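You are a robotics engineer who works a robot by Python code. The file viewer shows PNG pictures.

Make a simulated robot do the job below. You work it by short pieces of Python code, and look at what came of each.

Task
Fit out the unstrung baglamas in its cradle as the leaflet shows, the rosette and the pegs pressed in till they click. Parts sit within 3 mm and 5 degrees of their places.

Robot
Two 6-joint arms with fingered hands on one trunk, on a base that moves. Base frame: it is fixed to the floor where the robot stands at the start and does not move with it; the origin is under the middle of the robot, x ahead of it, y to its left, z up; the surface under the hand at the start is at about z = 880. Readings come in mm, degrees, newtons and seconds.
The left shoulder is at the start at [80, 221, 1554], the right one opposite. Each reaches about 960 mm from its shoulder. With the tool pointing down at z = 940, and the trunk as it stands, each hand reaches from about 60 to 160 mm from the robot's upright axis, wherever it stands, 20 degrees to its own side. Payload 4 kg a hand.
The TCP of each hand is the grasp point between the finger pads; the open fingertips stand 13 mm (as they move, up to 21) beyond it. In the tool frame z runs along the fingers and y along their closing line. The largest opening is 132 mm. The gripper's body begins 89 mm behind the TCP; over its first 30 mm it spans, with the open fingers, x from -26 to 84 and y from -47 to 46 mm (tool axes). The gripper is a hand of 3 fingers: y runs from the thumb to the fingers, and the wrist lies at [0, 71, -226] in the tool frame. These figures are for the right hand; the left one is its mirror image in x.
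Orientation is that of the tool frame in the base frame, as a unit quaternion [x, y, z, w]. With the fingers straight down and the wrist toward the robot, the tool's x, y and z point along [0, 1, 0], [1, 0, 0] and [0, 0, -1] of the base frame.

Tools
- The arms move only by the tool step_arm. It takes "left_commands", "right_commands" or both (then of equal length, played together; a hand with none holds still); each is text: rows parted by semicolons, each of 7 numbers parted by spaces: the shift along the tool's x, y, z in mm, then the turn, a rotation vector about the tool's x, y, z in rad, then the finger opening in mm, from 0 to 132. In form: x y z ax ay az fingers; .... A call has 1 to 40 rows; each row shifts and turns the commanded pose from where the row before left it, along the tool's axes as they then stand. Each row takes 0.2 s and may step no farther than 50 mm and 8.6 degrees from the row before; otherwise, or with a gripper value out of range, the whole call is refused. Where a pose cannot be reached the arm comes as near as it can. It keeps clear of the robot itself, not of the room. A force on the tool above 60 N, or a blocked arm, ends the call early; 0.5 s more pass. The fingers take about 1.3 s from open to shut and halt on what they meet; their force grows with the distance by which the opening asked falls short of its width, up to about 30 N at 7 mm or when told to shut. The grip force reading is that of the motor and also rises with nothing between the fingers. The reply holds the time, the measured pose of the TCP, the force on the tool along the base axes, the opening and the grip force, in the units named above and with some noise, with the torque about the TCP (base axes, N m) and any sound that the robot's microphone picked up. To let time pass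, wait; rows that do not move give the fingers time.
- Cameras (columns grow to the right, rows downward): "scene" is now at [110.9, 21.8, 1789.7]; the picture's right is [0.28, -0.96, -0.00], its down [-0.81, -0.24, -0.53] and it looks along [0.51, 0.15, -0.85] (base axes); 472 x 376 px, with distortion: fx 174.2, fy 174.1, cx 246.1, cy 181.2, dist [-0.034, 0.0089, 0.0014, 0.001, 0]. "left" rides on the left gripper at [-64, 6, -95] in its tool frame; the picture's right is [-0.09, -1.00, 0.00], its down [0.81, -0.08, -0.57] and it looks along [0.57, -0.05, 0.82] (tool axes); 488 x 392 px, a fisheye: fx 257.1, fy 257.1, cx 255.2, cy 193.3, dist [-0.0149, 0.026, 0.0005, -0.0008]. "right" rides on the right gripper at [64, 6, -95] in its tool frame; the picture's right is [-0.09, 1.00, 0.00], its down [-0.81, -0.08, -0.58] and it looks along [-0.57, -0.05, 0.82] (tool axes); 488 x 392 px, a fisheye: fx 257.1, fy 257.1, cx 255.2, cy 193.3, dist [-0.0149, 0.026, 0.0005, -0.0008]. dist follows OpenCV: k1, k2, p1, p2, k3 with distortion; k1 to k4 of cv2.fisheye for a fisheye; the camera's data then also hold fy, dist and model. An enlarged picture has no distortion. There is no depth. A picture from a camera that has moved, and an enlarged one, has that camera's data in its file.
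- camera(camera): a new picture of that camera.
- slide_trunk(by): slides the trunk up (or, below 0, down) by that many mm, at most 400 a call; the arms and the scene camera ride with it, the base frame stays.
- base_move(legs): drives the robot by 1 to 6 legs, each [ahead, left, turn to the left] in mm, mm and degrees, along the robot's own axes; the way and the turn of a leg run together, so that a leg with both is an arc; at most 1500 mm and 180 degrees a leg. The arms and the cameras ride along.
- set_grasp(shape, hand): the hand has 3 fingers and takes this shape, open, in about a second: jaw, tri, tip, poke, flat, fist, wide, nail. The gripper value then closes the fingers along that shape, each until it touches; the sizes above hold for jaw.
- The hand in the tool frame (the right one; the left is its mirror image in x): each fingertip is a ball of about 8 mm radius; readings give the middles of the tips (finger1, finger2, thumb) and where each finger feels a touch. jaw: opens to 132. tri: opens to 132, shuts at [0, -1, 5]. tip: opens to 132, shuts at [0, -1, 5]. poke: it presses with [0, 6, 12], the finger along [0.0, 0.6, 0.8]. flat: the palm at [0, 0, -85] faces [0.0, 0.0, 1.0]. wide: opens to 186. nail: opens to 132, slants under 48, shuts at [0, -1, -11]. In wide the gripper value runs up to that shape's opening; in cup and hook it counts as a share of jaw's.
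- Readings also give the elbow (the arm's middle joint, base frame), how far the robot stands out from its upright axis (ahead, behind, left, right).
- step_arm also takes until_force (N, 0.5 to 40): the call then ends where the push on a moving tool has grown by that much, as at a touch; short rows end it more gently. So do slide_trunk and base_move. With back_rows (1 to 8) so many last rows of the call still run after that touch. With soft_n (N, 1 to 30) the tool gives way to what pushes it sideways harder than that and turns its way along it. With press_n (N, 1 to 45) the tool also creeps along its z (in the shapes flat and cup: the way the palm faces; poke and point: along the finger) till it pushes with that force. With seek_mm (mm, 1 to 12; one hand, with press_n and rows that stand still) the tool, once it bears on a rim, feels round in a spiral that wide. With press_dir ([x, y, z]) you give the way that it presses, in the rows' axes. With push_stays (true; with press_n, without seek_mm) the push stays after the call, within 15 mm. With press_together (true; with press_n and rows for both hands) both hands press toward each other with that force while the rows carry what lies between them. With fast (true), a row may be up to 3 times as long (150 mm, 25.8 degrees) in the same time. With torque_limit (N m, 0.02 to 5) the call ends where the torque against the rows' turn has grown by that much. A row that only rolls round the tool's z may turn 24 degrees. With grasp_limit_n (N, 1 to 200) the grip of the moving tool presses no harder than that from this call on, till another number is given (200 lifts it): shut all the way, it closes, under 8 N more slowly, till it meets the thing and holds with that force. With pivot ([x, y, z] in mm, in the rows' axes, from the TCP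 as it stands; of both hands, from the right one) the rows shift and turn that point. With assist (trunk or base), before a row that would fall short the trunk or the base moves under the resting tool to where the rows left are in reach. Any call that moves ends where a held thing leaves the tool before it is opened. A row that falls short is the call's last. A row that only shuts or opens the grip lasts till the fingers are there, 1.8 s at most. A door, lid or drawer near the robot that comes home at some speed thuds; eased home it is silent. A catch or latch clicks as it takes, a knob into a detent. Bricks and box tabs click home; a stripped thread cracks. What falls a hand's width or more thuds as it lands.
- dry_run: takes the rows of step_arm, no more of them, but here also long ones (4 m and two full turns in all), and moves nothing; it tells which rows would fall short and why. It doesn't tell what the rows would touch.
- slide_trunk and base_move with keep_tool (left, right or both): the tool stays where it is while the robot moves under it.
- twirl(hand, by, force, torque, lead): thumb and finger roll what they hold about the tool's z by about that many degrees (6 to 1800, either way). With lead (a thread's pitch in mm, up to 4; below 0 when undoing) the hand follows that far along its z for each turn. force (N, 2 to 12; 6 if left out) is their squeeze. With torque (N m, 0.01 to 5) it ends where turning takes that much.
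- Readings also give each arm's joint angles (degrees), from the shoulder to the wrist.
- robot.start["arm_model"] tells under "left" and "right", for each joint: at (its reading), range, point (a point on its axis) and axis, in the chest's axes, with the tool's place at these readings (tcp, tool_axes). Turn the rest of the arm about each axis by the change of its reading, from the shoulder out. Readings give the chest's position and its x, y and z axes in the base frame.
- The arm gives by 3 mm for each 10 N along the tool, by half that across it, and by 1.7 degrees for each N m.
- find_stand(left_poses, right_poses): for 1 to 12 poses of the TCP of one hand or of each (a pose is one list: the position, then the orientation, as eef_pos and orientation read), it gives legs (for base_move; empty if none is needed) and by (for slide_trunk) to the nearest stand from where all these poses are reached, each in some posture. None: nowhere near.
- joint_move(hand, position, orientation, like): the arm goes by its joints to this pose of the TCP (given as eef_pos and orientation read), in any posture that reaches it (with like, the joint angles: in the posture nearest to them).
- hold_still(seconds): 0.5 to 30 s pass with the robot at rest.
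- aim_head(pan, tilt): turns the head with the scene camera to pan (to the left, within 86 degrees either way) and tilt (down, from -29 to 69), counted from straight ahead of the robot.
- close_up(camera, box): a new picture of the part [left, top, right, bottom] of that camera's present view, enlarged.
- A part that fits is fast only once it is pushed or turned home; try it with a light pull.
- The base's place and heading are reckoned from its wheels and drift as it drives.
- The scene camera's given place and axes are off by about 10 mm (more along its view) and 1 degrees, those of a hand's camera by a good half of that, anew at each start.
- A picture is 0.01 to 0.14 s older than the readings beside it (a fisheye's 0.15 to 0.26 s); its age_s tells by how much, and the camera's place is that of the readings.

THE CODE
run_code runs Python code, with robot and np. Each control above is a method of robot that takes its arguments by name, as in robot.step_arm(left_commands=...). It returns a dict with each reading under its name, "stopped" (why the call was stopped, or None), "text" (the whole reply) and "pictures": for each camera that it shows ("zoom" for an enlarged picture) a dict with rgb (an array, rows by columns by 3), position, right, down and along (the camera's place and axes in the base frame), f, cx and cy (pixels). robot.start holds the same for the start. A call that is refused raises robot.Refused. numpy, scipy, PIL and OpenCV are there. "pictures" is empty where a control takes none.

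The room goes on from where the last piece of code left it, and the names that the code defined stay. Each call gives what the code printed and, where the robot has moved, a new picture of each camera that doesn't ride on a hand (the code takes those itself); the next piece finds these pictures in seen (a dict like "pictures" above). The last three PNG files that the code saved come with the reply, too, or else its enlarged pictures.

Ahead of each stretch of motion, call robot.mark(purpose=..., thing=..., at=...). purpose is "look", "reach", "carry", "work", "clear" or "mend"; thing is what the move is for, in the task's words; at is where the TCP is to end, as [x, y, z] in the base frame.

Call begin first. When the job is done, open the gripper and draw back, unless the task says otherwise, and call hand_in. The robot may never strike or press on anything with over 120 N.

Request:
begin()

```text
The code runs in /workdir/runs/start0.
time_s: 0.0
left_eef_pos: [728.4, 221.9, 1022.6]
left_orientation: [0.685, 0.686, 0.174, 0.174]
left_ft_force: [-0.4, -0.4, 0.0]
left_ft_torque: [0.01, 0.03, 0.02]
left_gripper_width: 131.9
left_grip_force: 0.0
left_shape: jaw
left_fingertips: [[-11.5, 74.3, 5.3], [11.7, 74.4, 4.9], [-0.2, -75.4, 3.4]]
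left_joint angles: [0.0, 36.6, 0.0, 56.7, 0.0, -104.6, 0.0]
left_elbow: [332.7, 222.7, 1277.2]
right_eef_pos: [636.8, -148.5, 985.0]
right_orientation: [0.707, 0.707, -0.001, 0.0]
right_ft_force: [0.0, -0.8, 1.0]
right_ft_torque: [-0.04, -0.02, 0.02]
right_gripper_width: 132.0
right_grip_force: 0.1
right_shape: jaw
right_fingertips: [[11.8, 74.3, 5.2], [-12.5, 73.8, 4.9], [-0.7, -75.4, 4.2]]
right_joint angles: [-6.7, 48.0, 0.0, 28.5, 4.8, -116.0, 7.3]
right_elbow: [383.2, -184.2, 1326.5]
trunk travel left (down, up): [-806.0, 34.0]
robot x, y, heading: [2.8, 1.2, -0.4]
stands out: [807.0, 290.0, 293.0, 300.0]
chest position: [6.0, -0.1, 1554.0]
chest axes: [[1.0, 0.0, -0.0038], [0.0, 1.0, -0.0002], [0.0038, 0.0002, 1.0]]
head pan, tilt: [16.1, 57.8]
at 0 s; pictures: scene
```

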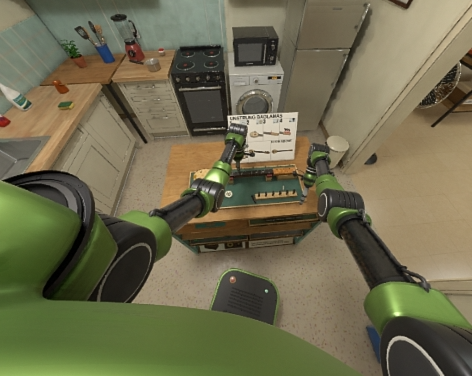

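```python
from PIL import Image
import cv2, json
def save(p,name):
    Image.fromarray(np.asarray(p['rgb']).astype(np.uint8)).save(name)
print(robot.start.keys())
r=robot.close_up(camera='scene',box=[222,105,302,169]); print(r['text']); p=r['pictures']['zoom']; print({k:v for k,v in p.items() if k!='rgb'}, p['rgb'].shape); save(p,'a.png')
r=robot.close_up(camera='scene',box=[180,140,330,230]); save(r['pictures']['zoom'],'b.png')
```

```text
dict_keys(['stopped', 'text', 'time_s', 'left_eef_pos', 'left_orientation', 'left_ft_force', 'left_ft_torque', 'left_gripper_width', 'left_grip_force', 'left_shape', 'left_fingertips', 'left_joint angles', 'left_elbow', 'right_eef_pos', 'right_orientation', 'right_ft_force', 'right_ft_torque', 'right_gripper_width', 'right_grip_force', 'right_shape', 'right_fingertips', 'right_joint angles', 'right_elbow', 'trunk travel left (down, up)', 'robot x, y, heading', 'stands out', 'chest position', 'chest axes', 'head pan, tilt', 'pictures', 'arm_model'])
5.80 times; it has an f, cx and cy of its own
{'position': array([ 110.9,   21.8, 1789.7]), 'right': array([ 2.778e-01, -9.606e-01, -8.000e-04]), 'down': array([-0.8145, -0.2351, -0.5305]), 'along': array([ 0.5094,  0.1481, -0.8477]), 'f': 1009.9, 'cx': 142.9, 'cy': 446.9, 'age_s': 0.084} (376, 472, 3)
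at 0 s; pictures: a.png, b.png
```

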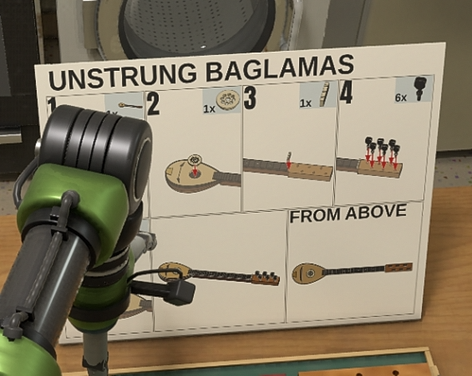

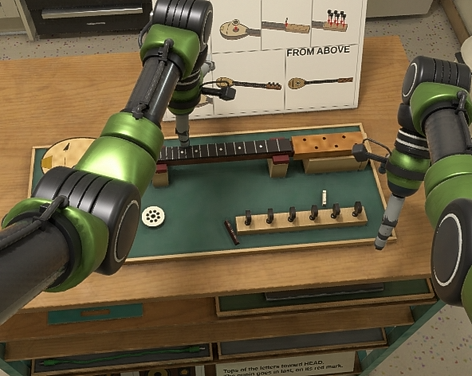

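```python
for c in ['left','right']:
    r=robot.camera(camera=c); p=r['pictures'][c]; print({k:v for k,v in p.items() if k!='rgb'}); 
    Image.fromarray(p['rgb']).resize((976,784),Image.LANCZOS).save(c+'.png')
print(robot.start['arm_model'])
print({k:v for k,v in robot.start['pictures']['scene'].items() if k!='rgb'})
```

```text
{'position': array([ 687.4,  158.9, 1109.3]), 'right': array([-0.8743, -0.0929, -0.4765]), 'down': array([-0.342 ,  0.8144,  0.4688]), 'along': array([ 0.3445,  0.5728, -0.7438]), 'f': 257.1, 'cx': 255.2, 'cy': 193.3, 'fy': 257.1, 'dist': array([-0.0149,  0.026 ,  0.0005, -0.0008]), 'model': 'fisheye', 'age_s': 0.187}
{'position': array([ 644.1,  -83.3, 1079.8]), 'right': array([ 9.957e-01, -9.320e-02, -8.000e-04]), 'down': array([-0.0758, -0.8147,  0.575 ]), 'along': array([-0.0542, -0.5724, -0.8182]), 'f': 257.1, 'cx': 255.2, 'cy': 193.3, 'fy': 257.1, 'dist': array([-0.0149,  0.026 ,  0.0005, -0.0008]), 'model': 'fisheye', 'age_s': 0.17}
{'left': {'at': [0.0, 36.63, 0.0, 56.72, 0.0, -104.55, 0.0], 'range': [[-107.0, 107.0], [-66.0, 124.0], [0.0, 0.0], [2.0, 147.0], [-164.0, 164.0], [-115.0, 115.0], [-172.0, 172.0]], 'point': [[73.7, 220.5, 104.1], [74.1, 220.5, 0.5], [141.6, 220.5, -89.6], [329.4, 220.5, -276.8], [441.0, 220.6, -307.9], [673.1, 220.6, -293.4], [659.7, 220.6, -362.2]], 'axis': [[-0.0038, -0.0002, 1.0], [0.0, -1.0, -0.0002], [0.0, 0.0, 0.0], [0.0, -1.0, -0.0002], [-0.9981, 0.0, -0.0622], [0.0, -1.0, -0.0002], [0.1906, -0.0002, 0.9817]], 'slides': [False, False, False, False, False, False, False], 'tcp': [720.7, 220.6, -525.0], 'tool_axes': [[0.0001, 1.0, 0.0002], [0.8745, -0.0002, 0.485], [0.485, 0.0002, -0.8745]]}, 'right': {'at': [-6.7, 47.98, 0.0, 28.47, 4.77, -116.05, 7.25], 'range': [[-107.0, 107.0], [-66.0, 124.0], [0.0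, 0.0], [2.0, 147.0], [-164.0, 164.0], [-115.0, 115.0], [-172.0, 172.0]], 'point': [[73.7, -221.2, 104.0], [74.1, -221.2, 0.4], [157.4, -211.4, -74.6], [376.9, -185.7, -221.3], [474.0, -174.3, -283.5], [698.7, -147.9, -337.1], [654.0, -147.9, -391.0]], 'axis': [[0.0038, 0.0002, -1.0], [0.1166, -0.9932, 0.0002], [0.0, 0.0, 0.0], [0.1166, -0.9932, 0.0002], [0.9664, 0.1134, -0.2306], [0.0972, -0.992, -0.0807], [-0.6381, 0.0001, -0.7699]], 'slides': [False, False, False, False, False, False, False], 'tcp': [629.4, -147.9, -563.1], 'tool_axes': [[0.0, 1.0, 0.0002], [1.0, 0.0, 0.0061], [0.0061, 0.0002, -1.0]]}}
{'position': array([ 110.9,   21.8, 1789.7]), 'right': array([ 2.778e-01, -9.606e-01, -8.000e-04]), 'down': array([-0.8145, -0.2351, -0.5305]), 'along': array([ 0.5094,  0.1481, -0.8477]), 'f': 174.2, 'cx': 246.1, 'cy': 181.2, 'fy': 174.1, 'dist': array([-0.034 ,  0.0089,  0.0014,  0.001 ,  0.    ]), 'model': 'radial', 'age_s': 0.084}
at 0 s; pictures: left.png, right.png
```

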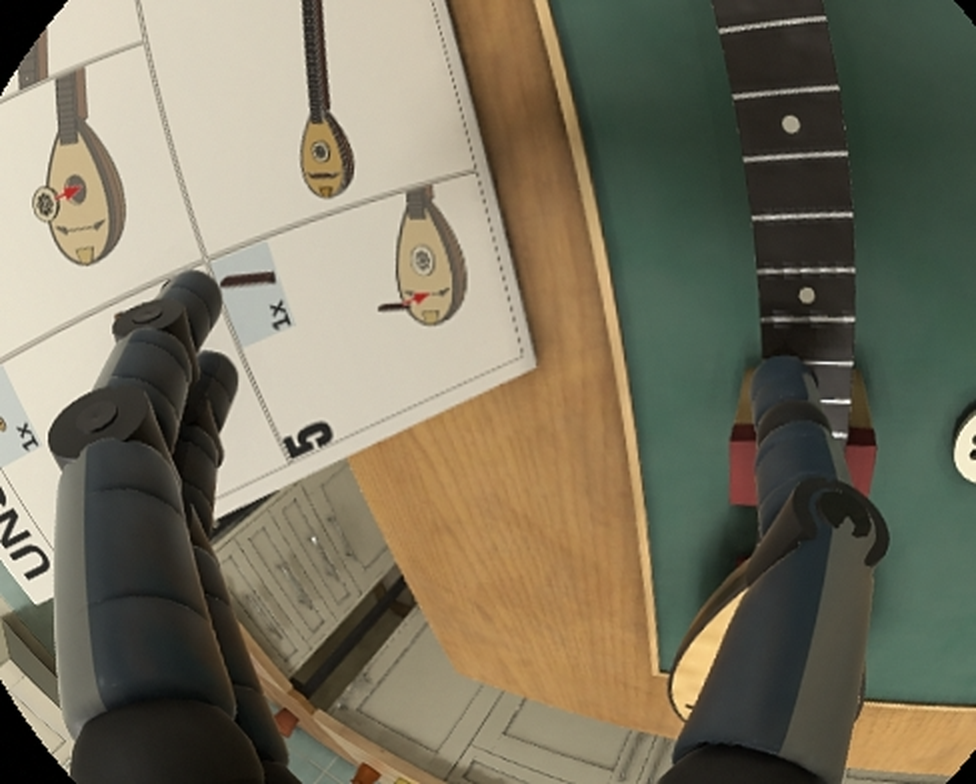

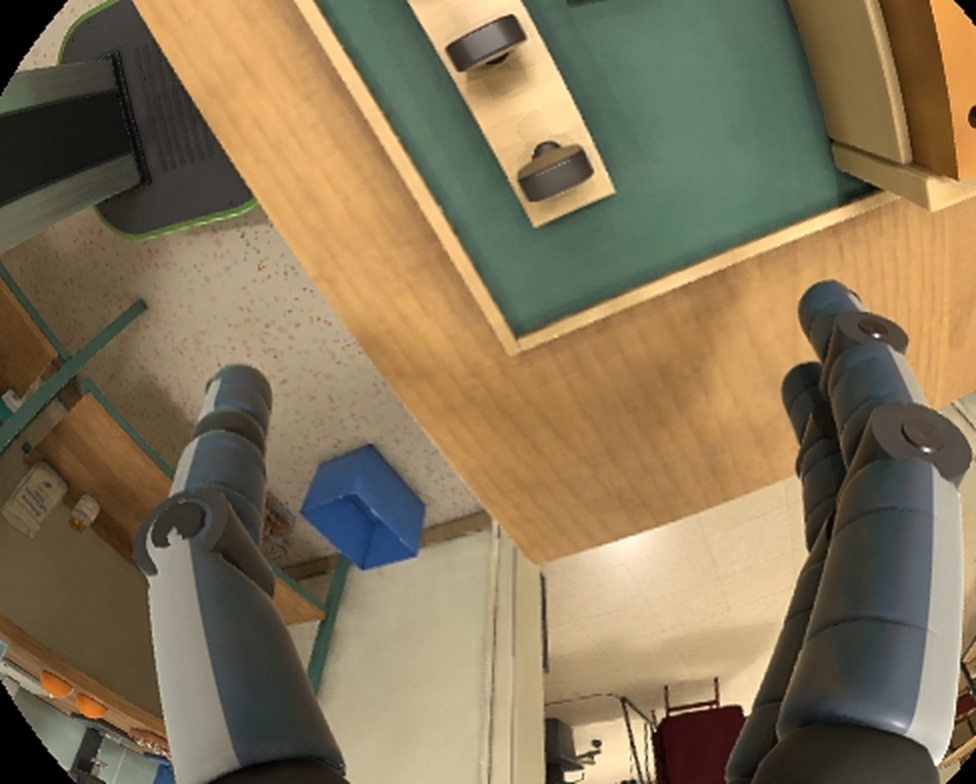

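```python
def cu(cam,box,name=None,scale=2):
    r=robot.close_up(camera=cam,box=list(map(float,box))); p=r['pictures']['zoom']
    if name:
        im=Image.fromarray(p['rgb']); im.resize((int(im.width*scale),int(im.height*scale)),Image.LANCZOS).save(name)
    return p
cu('scene',[254,114,298,149],'a.png')
cu('scene',[238,114,282,149],'b.png')
cu('scene',[246,136,298,168],'c.png')
```

```text
at 0 s; pictures: a.png, b.png, c.png
```

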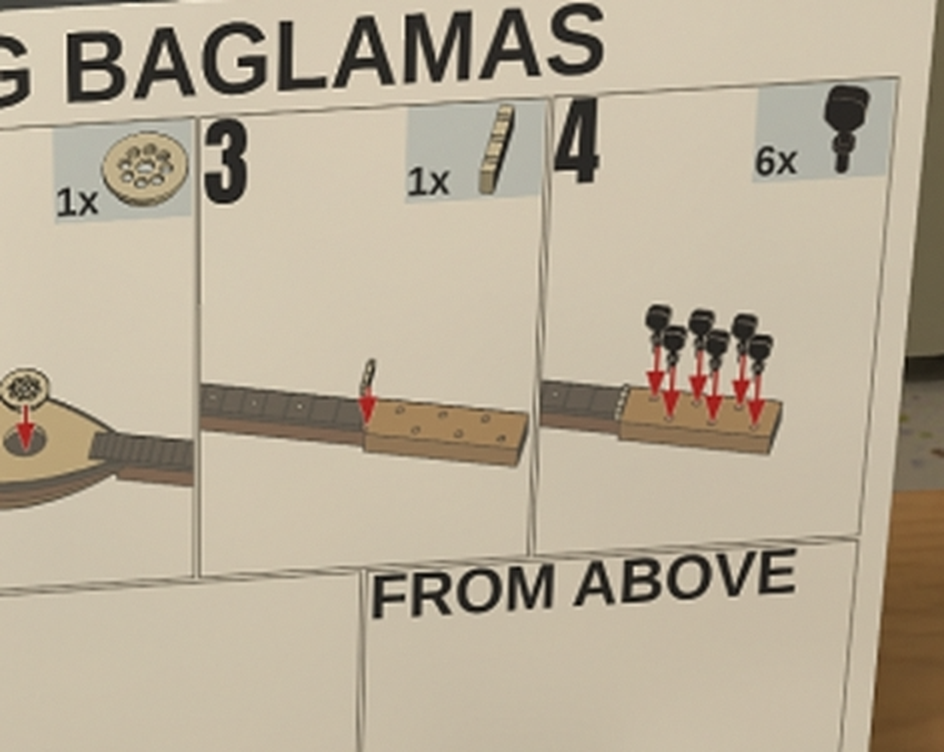

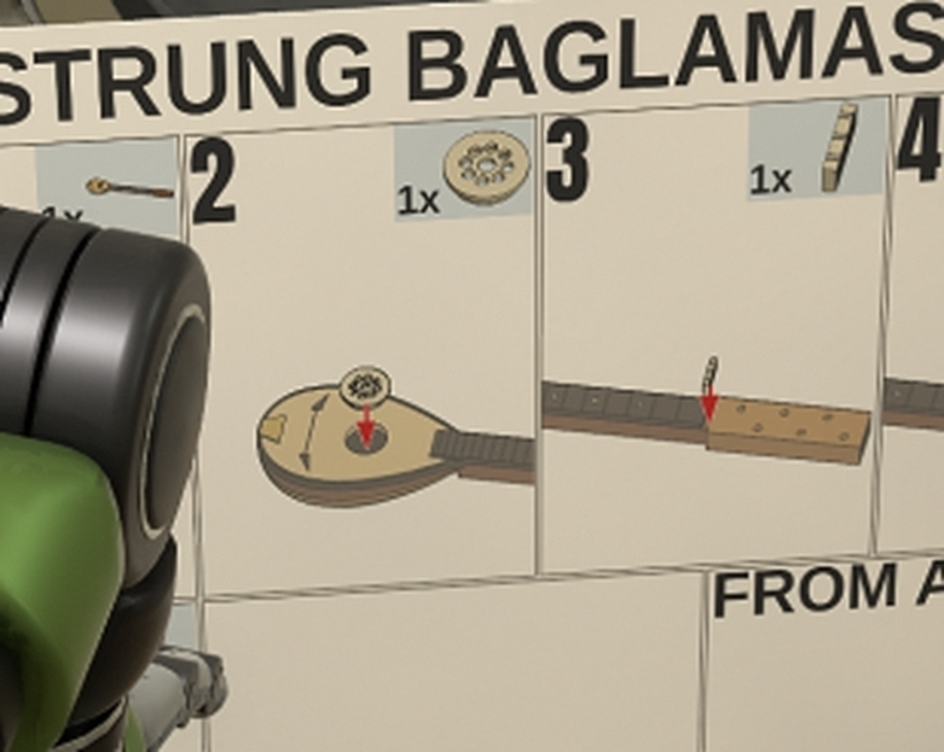

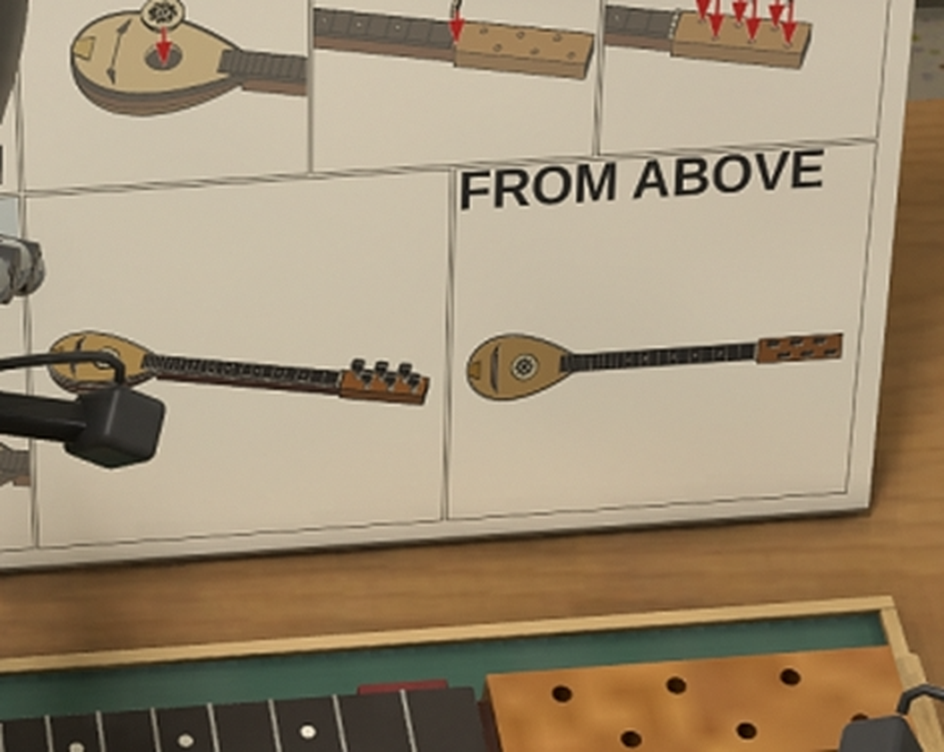

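```python
cu('left',[170,85,270,180],'a.png')
cu('left',[130,0,220,110],'b.png')
cu('left',[0,20,110,150],'c.png')
```

```text
at 0 s; pictures: a.png, b.png, c.png
```

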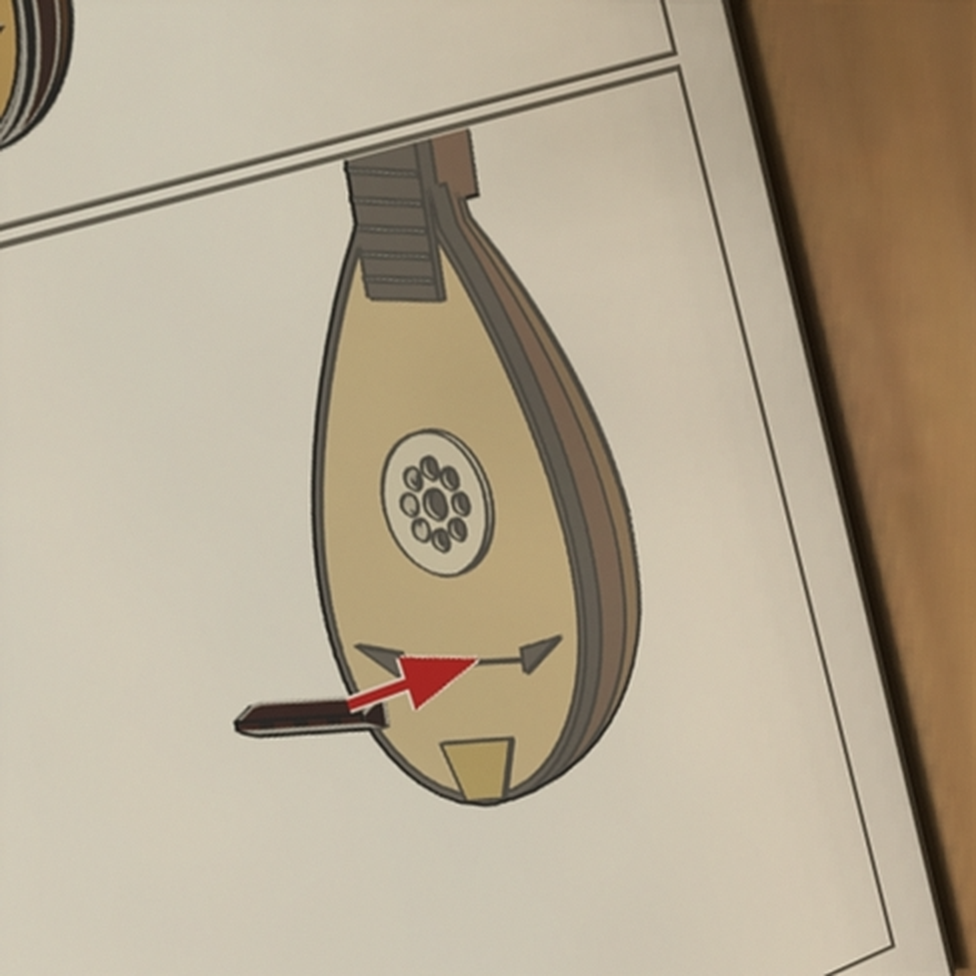

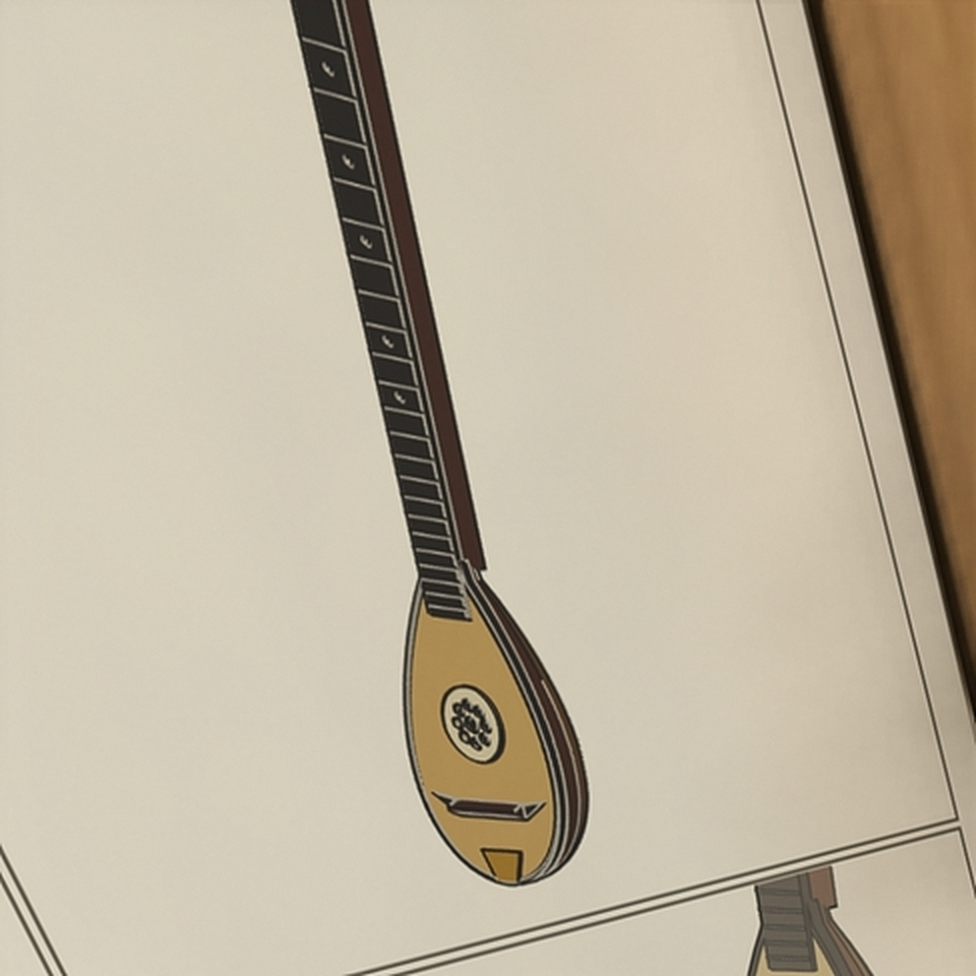

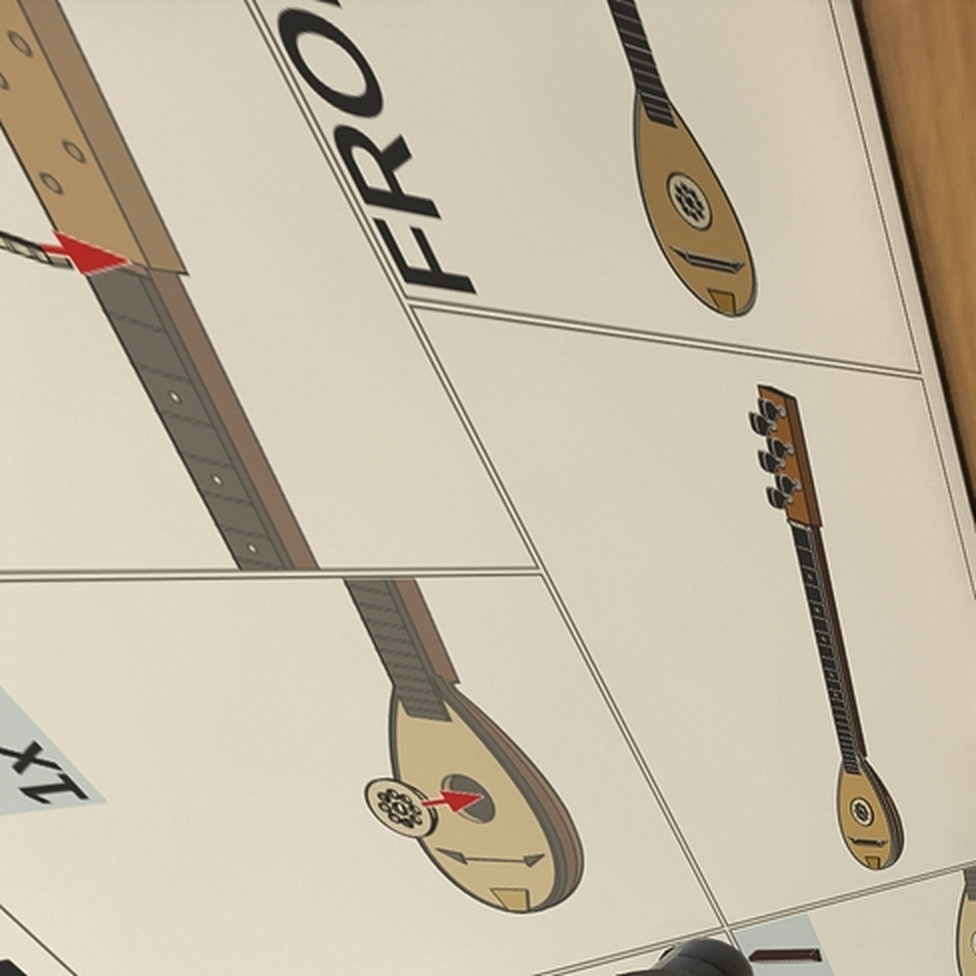

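```python
cu('scene',[272,150,296,168],'a.png')
cu('scene',[246,182,302,212],'b.png')
cu('scene',[262,164,304,192],'c.png')
```

```text
at 0 s; pictures: a.png, b.png, c.png
```

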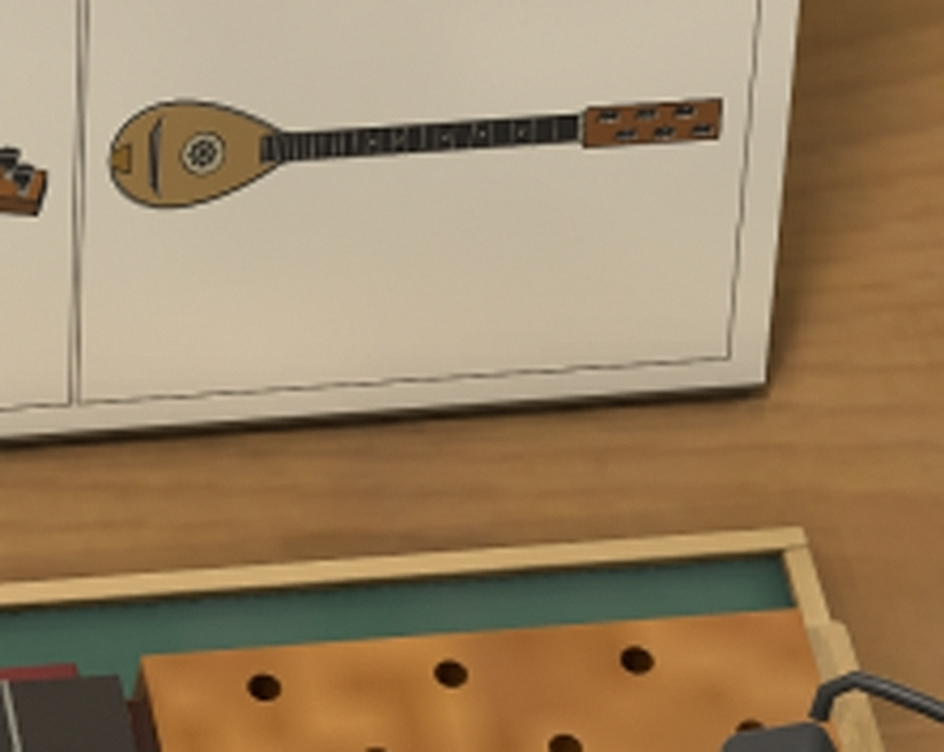

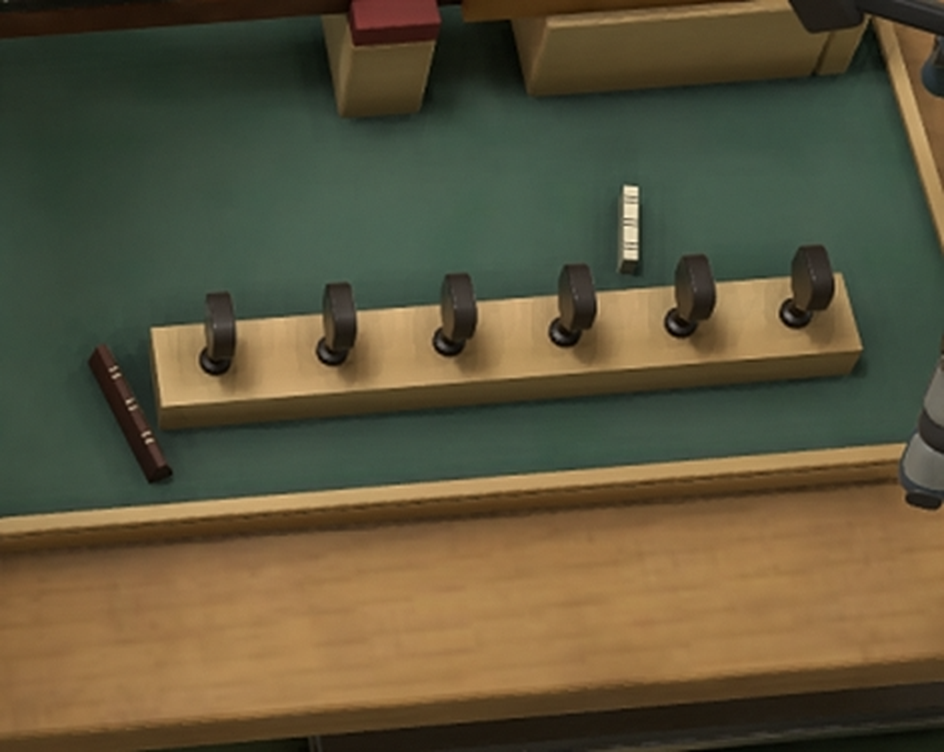

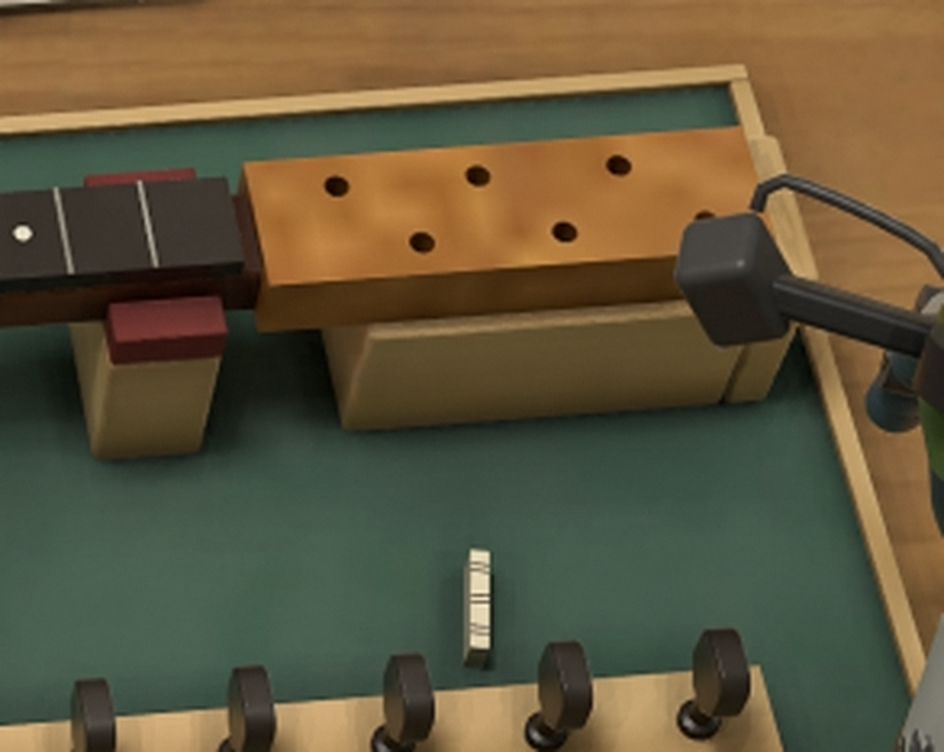

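```python
cu('left',[100,115,150,175],'a.png')
cu('right',[200,0,330,120],'b.png')
cu('left',[0,165,50,260],'c.png')
```

```text
at 0 s; pictures: a.png, b.png, c.png
```

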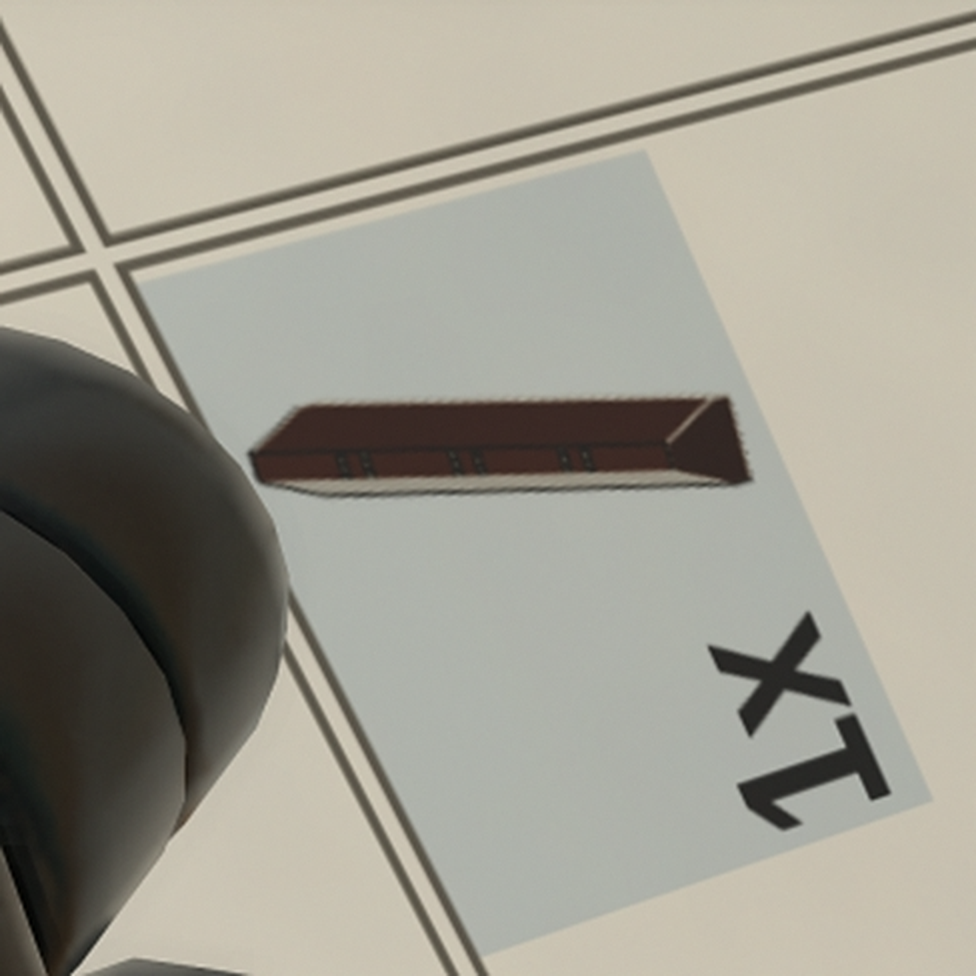

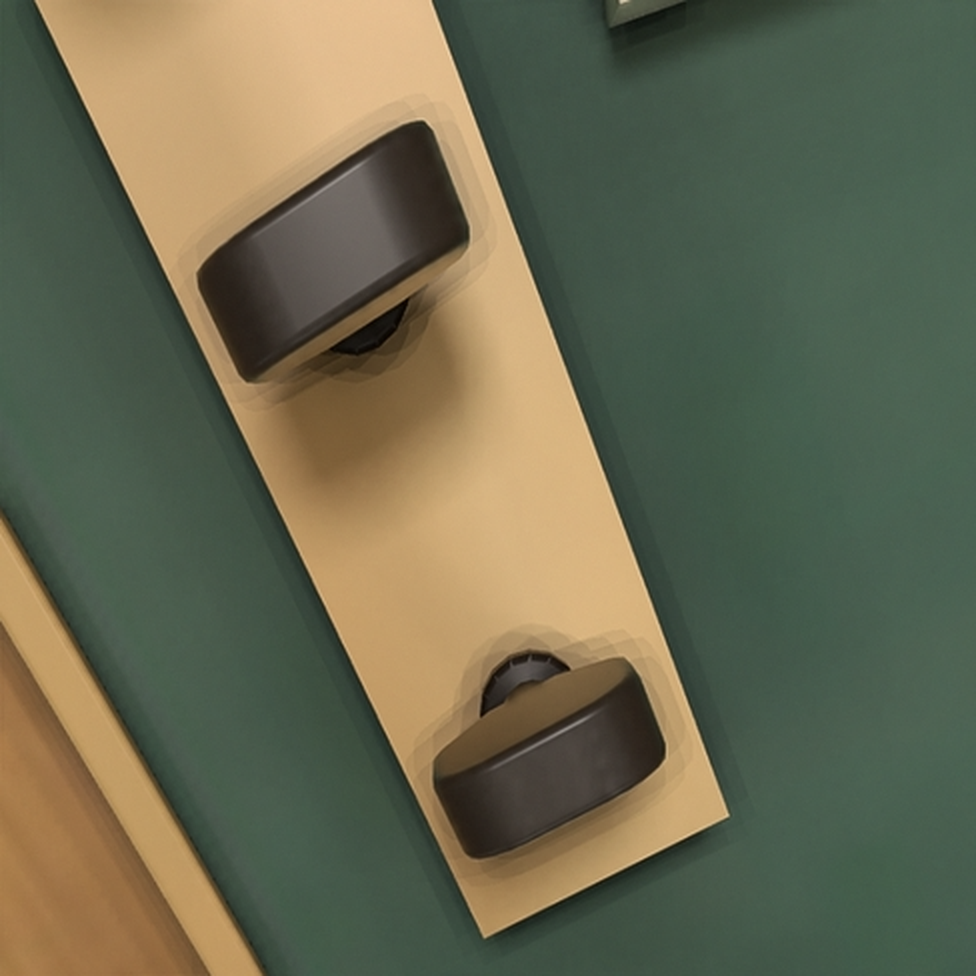

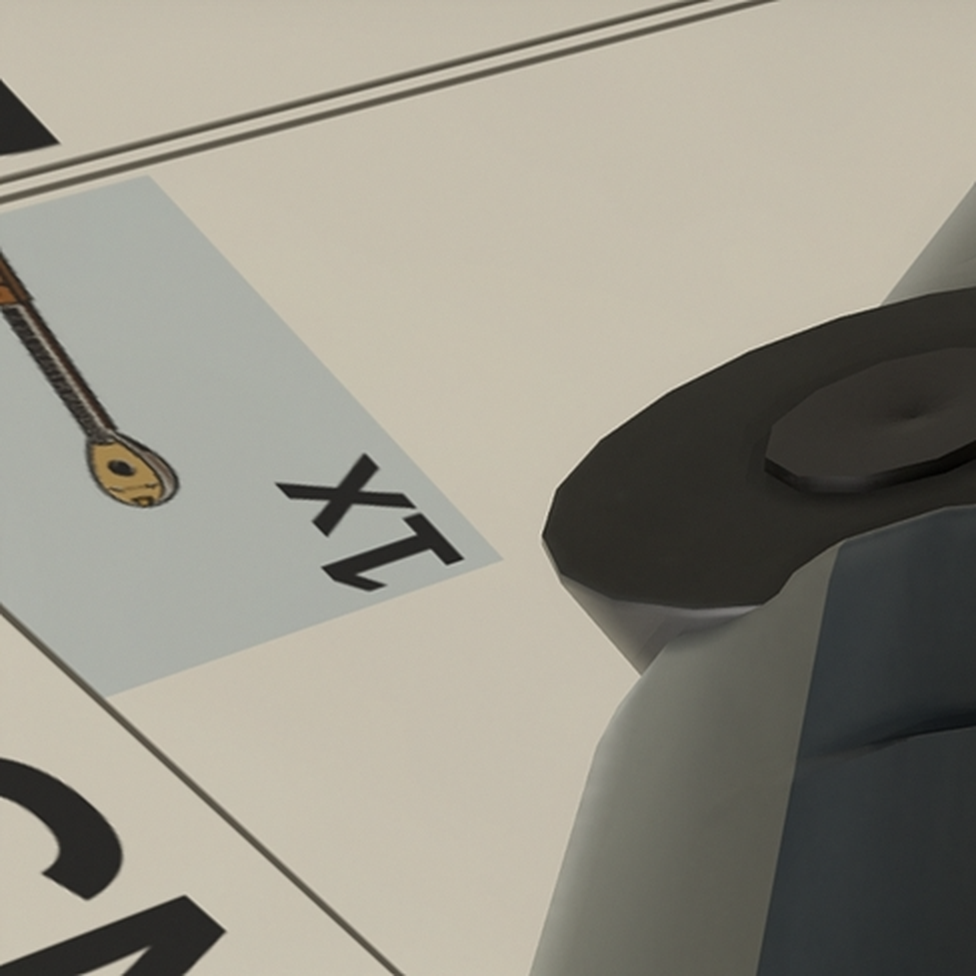

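```python
from scipy.spatial.transform import Rotation as Rot
np.set_printoptions(precision=2,suppress=True,linewidth=160)
def ray(p,u,v):
    x=(u-p['cx'])/p['f']; y=(v-p['cy'])/p.get('fy',p['f'])
    m=p.get('model')
    if m=='fisheye':
        td=np.hypot(x,y); k=p['dist']; t=td
        for _ in range(20): t=td/(1+k[0]*t**2+k[1]*t**4+k[2]*t**6+k[3]*t**8)
        s=np.sin(t)/max(td,1e-9); d=np.array([x*s,y*s,np.cos(t)])
    elif m=='radial':
        q=cv2.undistortPoints(np.array([[[x,y]]],float),np.eye(3),np.array(p['dist']))[0,0]; d=np.array([q[0],q[1],1])
    else: d=np.array([x,y,1.])
    w=d[0]*np.array(p['right'])+d[1]*np.array(p['down'])+d[2]*np.array(p['along'])
    return np.array(p['position'],float),w/np.linalg.norm(w)
def onz(p,u,v,z):
    o,d=ray(p,u,v); return o+d*(z-o[2])/d[2]
def proj(p,X):
    d=np.asarray(X,float)-p['position']; c=np.stack([d@p['right'],d@p['down'],d@p['along']],-1)
    m=p.get('model')
    if m=='fisheye':
        r=np.hypot(c[...,0],c[...,1]); t=np.arctan2(r,c[...,2]); k=p['dist']
        td=t*(1+k[0]*t**2+k[1]*t**4+k[2]*t**6+k[3]*t**8); x=c[...,0]/r*td; y=c[...,1]/r*td
    elif m=='radial':
        x0=c[...,0]/c[...,2]; y0=c[...,1]/c[...,2]; k1,k2,p1,p2,k3=p['dist']; r2=x0**2+y0**2; g=1+k1*r2+k2*r2**2+k3*r2**3
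        x=x0*g+2*p1*x0*y0+p2*(r2+2*x0**2); y=y0*g+p1*(r2+2*y0**2)+2*p2*x0*y0
    else: x=c[...,0]/c[...,2]; y=c[...,1]/c[...,2]
    return np.stack([p['cx']+p['f']*x,p['cy']+p.get('fy',p['f'])*y],-1)
def tri(rays):
    A=np.zeros((3,3)); b=np.zeros(3)
    for o,d in rays:
        M=np.eye(3)-np.outer(d,d); A+=M; b+=M@o
    X=np.linalg.solve(A,b)
    return X,[round(float(np.linalg.norm(np.cross(X-o,d))),2) for o,d in rays]
def ortho(p,z,x0,x1,y0,y1,res=0.25):
    # top view: rows = -x, cols = -y
    xs=np.arange(x1,x0,-res); ys=np.arange(y1,y0,-res)
    X,Y=np.meshgrid(xs,ys,indexing='ij'); uv=proj(p,np.stack([X,Y,np.full_like(X,z)],-1)).astype(np.float32)
    return cv2.remap(np.ascontiguousarray(p['rgb']),uv[...,0],uv[...,1],cv2.INTER_CUBIC)
P={}
P['s_rack']=cu('scene',[246,182,302,212])
P['s_head']=cu('scene',[262,164,304,192])
P['s_mid']=cu('scene',[215,165,265,215],'a.png')
P['s_body']=cu('scene',[184,165,234,215],'b.png')
P['l0']=robot.camera(camera='left')['pictures']['left']
P['r0']=robot.camera(camera='right')['pictures']['right']
P['r0_pegs']=cu('right',[200,0,330,120])
p=P['s_rack']
def S(p,u,v,z,s=2): return onz(p,(u+.5)/s-.5,(v+.5)/s-.5,z)
print('rack corner top right', tri([ray(p,861/2,350/2),ray(P['r0_pegs'],485/2,938/2)]))
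print('rack corner top right far', tri([ray(p,843/2,273/2),ray(P['r0_pegs'],729/2,817/2)]))
print('peg6 top', tri([ray(p,815/2,262/2),ray(P['r0_pegs'],555/2,785/2)]))
print('peg5 top', tri([ray(p,696/2,271/2),ray(P['r0_pegs'],332/2,248/2)]))
p=P['s_head']
for uv in [(336,186),(477,175),(618,164),(422,242),(565,231),(245,163),(263,286),(742,127)]: print(uv,S(p,*uv,940))
print('nut',S(p,480,550,893),S(p,479,652,893))
p=P['s_rack']
print('bridge',S(p,102,348,893),S(p,163,467,893))
```

```text
rack corner top right (array([ 646.48, -139.44,  883.07]), [5.88, 5.88])
rack corner top right far (array([ 681.16, -130.29,  872.67]), [5.0, 5.0])
peg6 top (array([ 654.96, -113.86,  916.89]), [5.3, 5.3])
peg5 top (array([638.08, -71.44, 917.55]), [1.33, 1.33])
(336, 186) [753.01  15.03 940.  ]
(477, 175) [767.12 -20.7  940.  ]
(618, 164) [781.27 -56.57 940.  ]
(422, 242) [741.26 -10.37 940.  ]
(565, 231) [755.35 -46.33 940.  ]
(245, 163) [753.75  40.02 940.  ]
(263, 286) [715.59  27.45 940.  ]
(742, 127) [802.95 -86.98 940.  ]
nut [681.09 -44.7  893.  ] [650.15 -49.69 893.  ]
bridge [566.87 118.64 893.  ] [529.28  87.32 893.  ]
at 0 s; pictures: a.png, b.png
```

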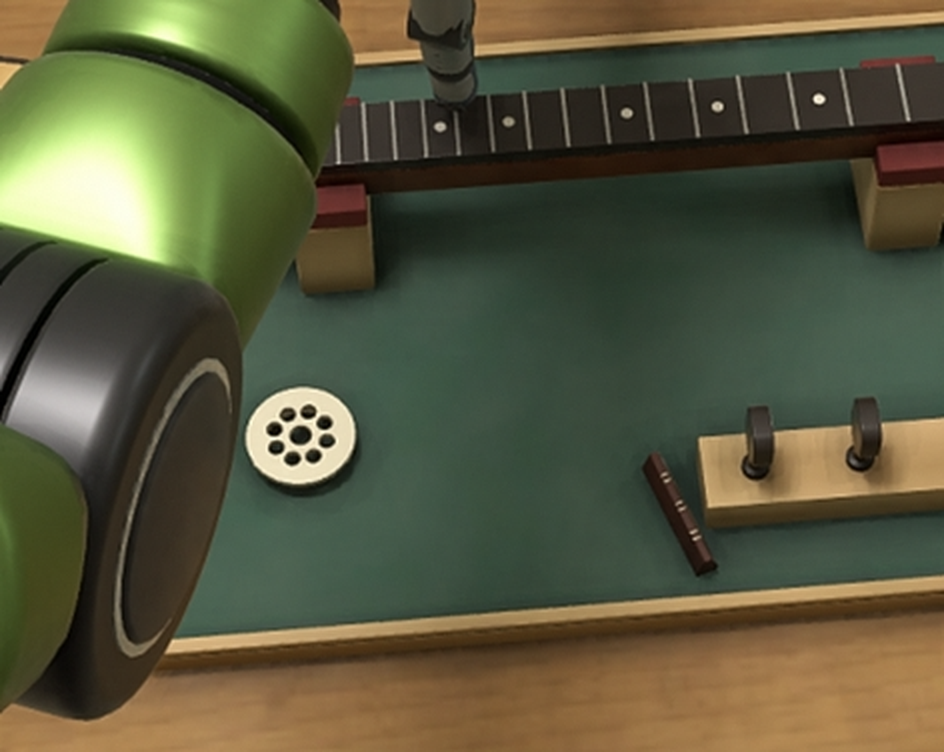

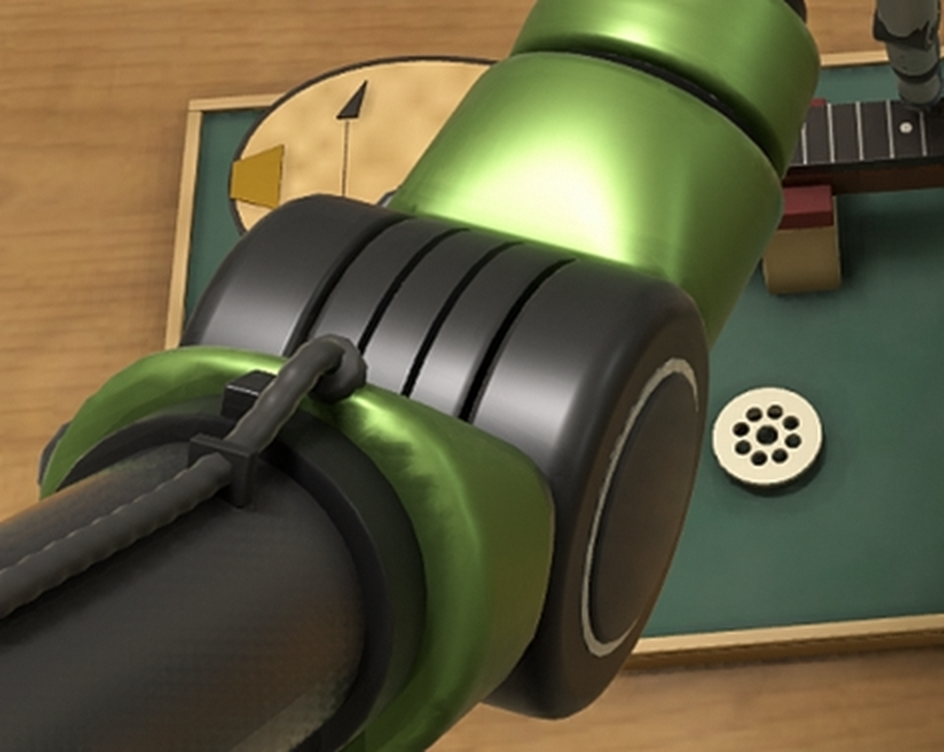

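```python
st=robot.start
def pose(r,h): return np.array(r[h+'_eef_pos'],float),Rot.from_quat(r[h+'_orientation']).as_matrix()
for h in ['left','right']:
    t,R=pose(st,h)
    for k,f in enumerate(st[h+'_fingertips']):
        X=t+R@np.array(f)
        print(h,k,X,[ (n,(proj(P[n],X)+.5)*2-.5) for n in ['s_mid','s_rack','s_head']])
P['s_tipR']=cu('scene',[290,160,330,200],'a.png')
t,R=pose(st,'right'); print([(proj(P['s_tipR'],t+R@np.array(f))+.5)*2-.5 for f in st['right_fingertips']])
for h,n in [('left','l0'),('right','r0')]:
    t,R=pose(st,h); print(h,[(proj(P[n],t+R@np.array(f))+.5)*2-.5 for f in st[h+'_fingertips']])
    p=P[n]; print(R.T@(p['position']-t), R.T@p['right'],R.T@p['down'],R.T@p['along'])
p=robot.camera(camera='scene')['pictures']['scene']; P['s0']=p
cu('scene',[150,120,340,280],'b.png')
```

```text
left 0 [ 796.25  210.5  1053.38] [('s_mid', array([ 589.86, -309.34])), ('s_rack', array([  30.13, -510.12])), ('s_head', array([-317.89, -376.24]))]
left 1 [ 796.11  233.7  1053.77] [('s_mid', array([ 531.65, -322.13])), ('s_rack', array([ -35.12, -524.45])), ('s_head', array([-404.67, -395.3 ]))]
left 2 [663.75 221.6  983.65] [('s_mid', array([465.36,  61.12])), ('s_rack', array([-109.43,  -94.84])), ('s_head', array([-503.49,  176.02]))]
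right 0 [ 711.09 -136.71  979.68] [('s_mid', array([1427.25,  185.26])), ('s_rack', array([968.83,  44.31])), ('s_head', array([930.44, 361.08]))]
right 1 [ 710.59 -161.01  980.01] [('s_mid', array([1493.84,  201.11])), ('s_rack', array([1043.48,   62.09])), ('s_head', array([1029.72,  384.72]))]
right 2 [ 561.39 -149.21  980.91] [('s_mid', array([1417.05,  545.1 ])), ('s_rack', array([957.39, 447.69])), ('s_head', array([915.23, 897.51]))]
[array([346.18, 327.41]), array([429.08, 347.14]), array([333.49, 775.31])]
left [array([209.05, 298.93]), array([225.7 , 378.45]), array([794.34, 388.03])]
[-62.97   5.23 -95.78] [-0.09 -1.    0.  ] [ 0.81 -0.08 -0.57] [ 0.57 -0.05  0.82]
right [array([807.77, 307.93]), array([788.24, 390.46]), array([226.79, 398.67])]
[ 65.07   7.17 -94.9 ] [-0.09  1.   -0.  ] [-0.82 -0.08 -0.57] [-0.57 -0.05  0.82]
at 0 s; pictures: a.png, b.png
```

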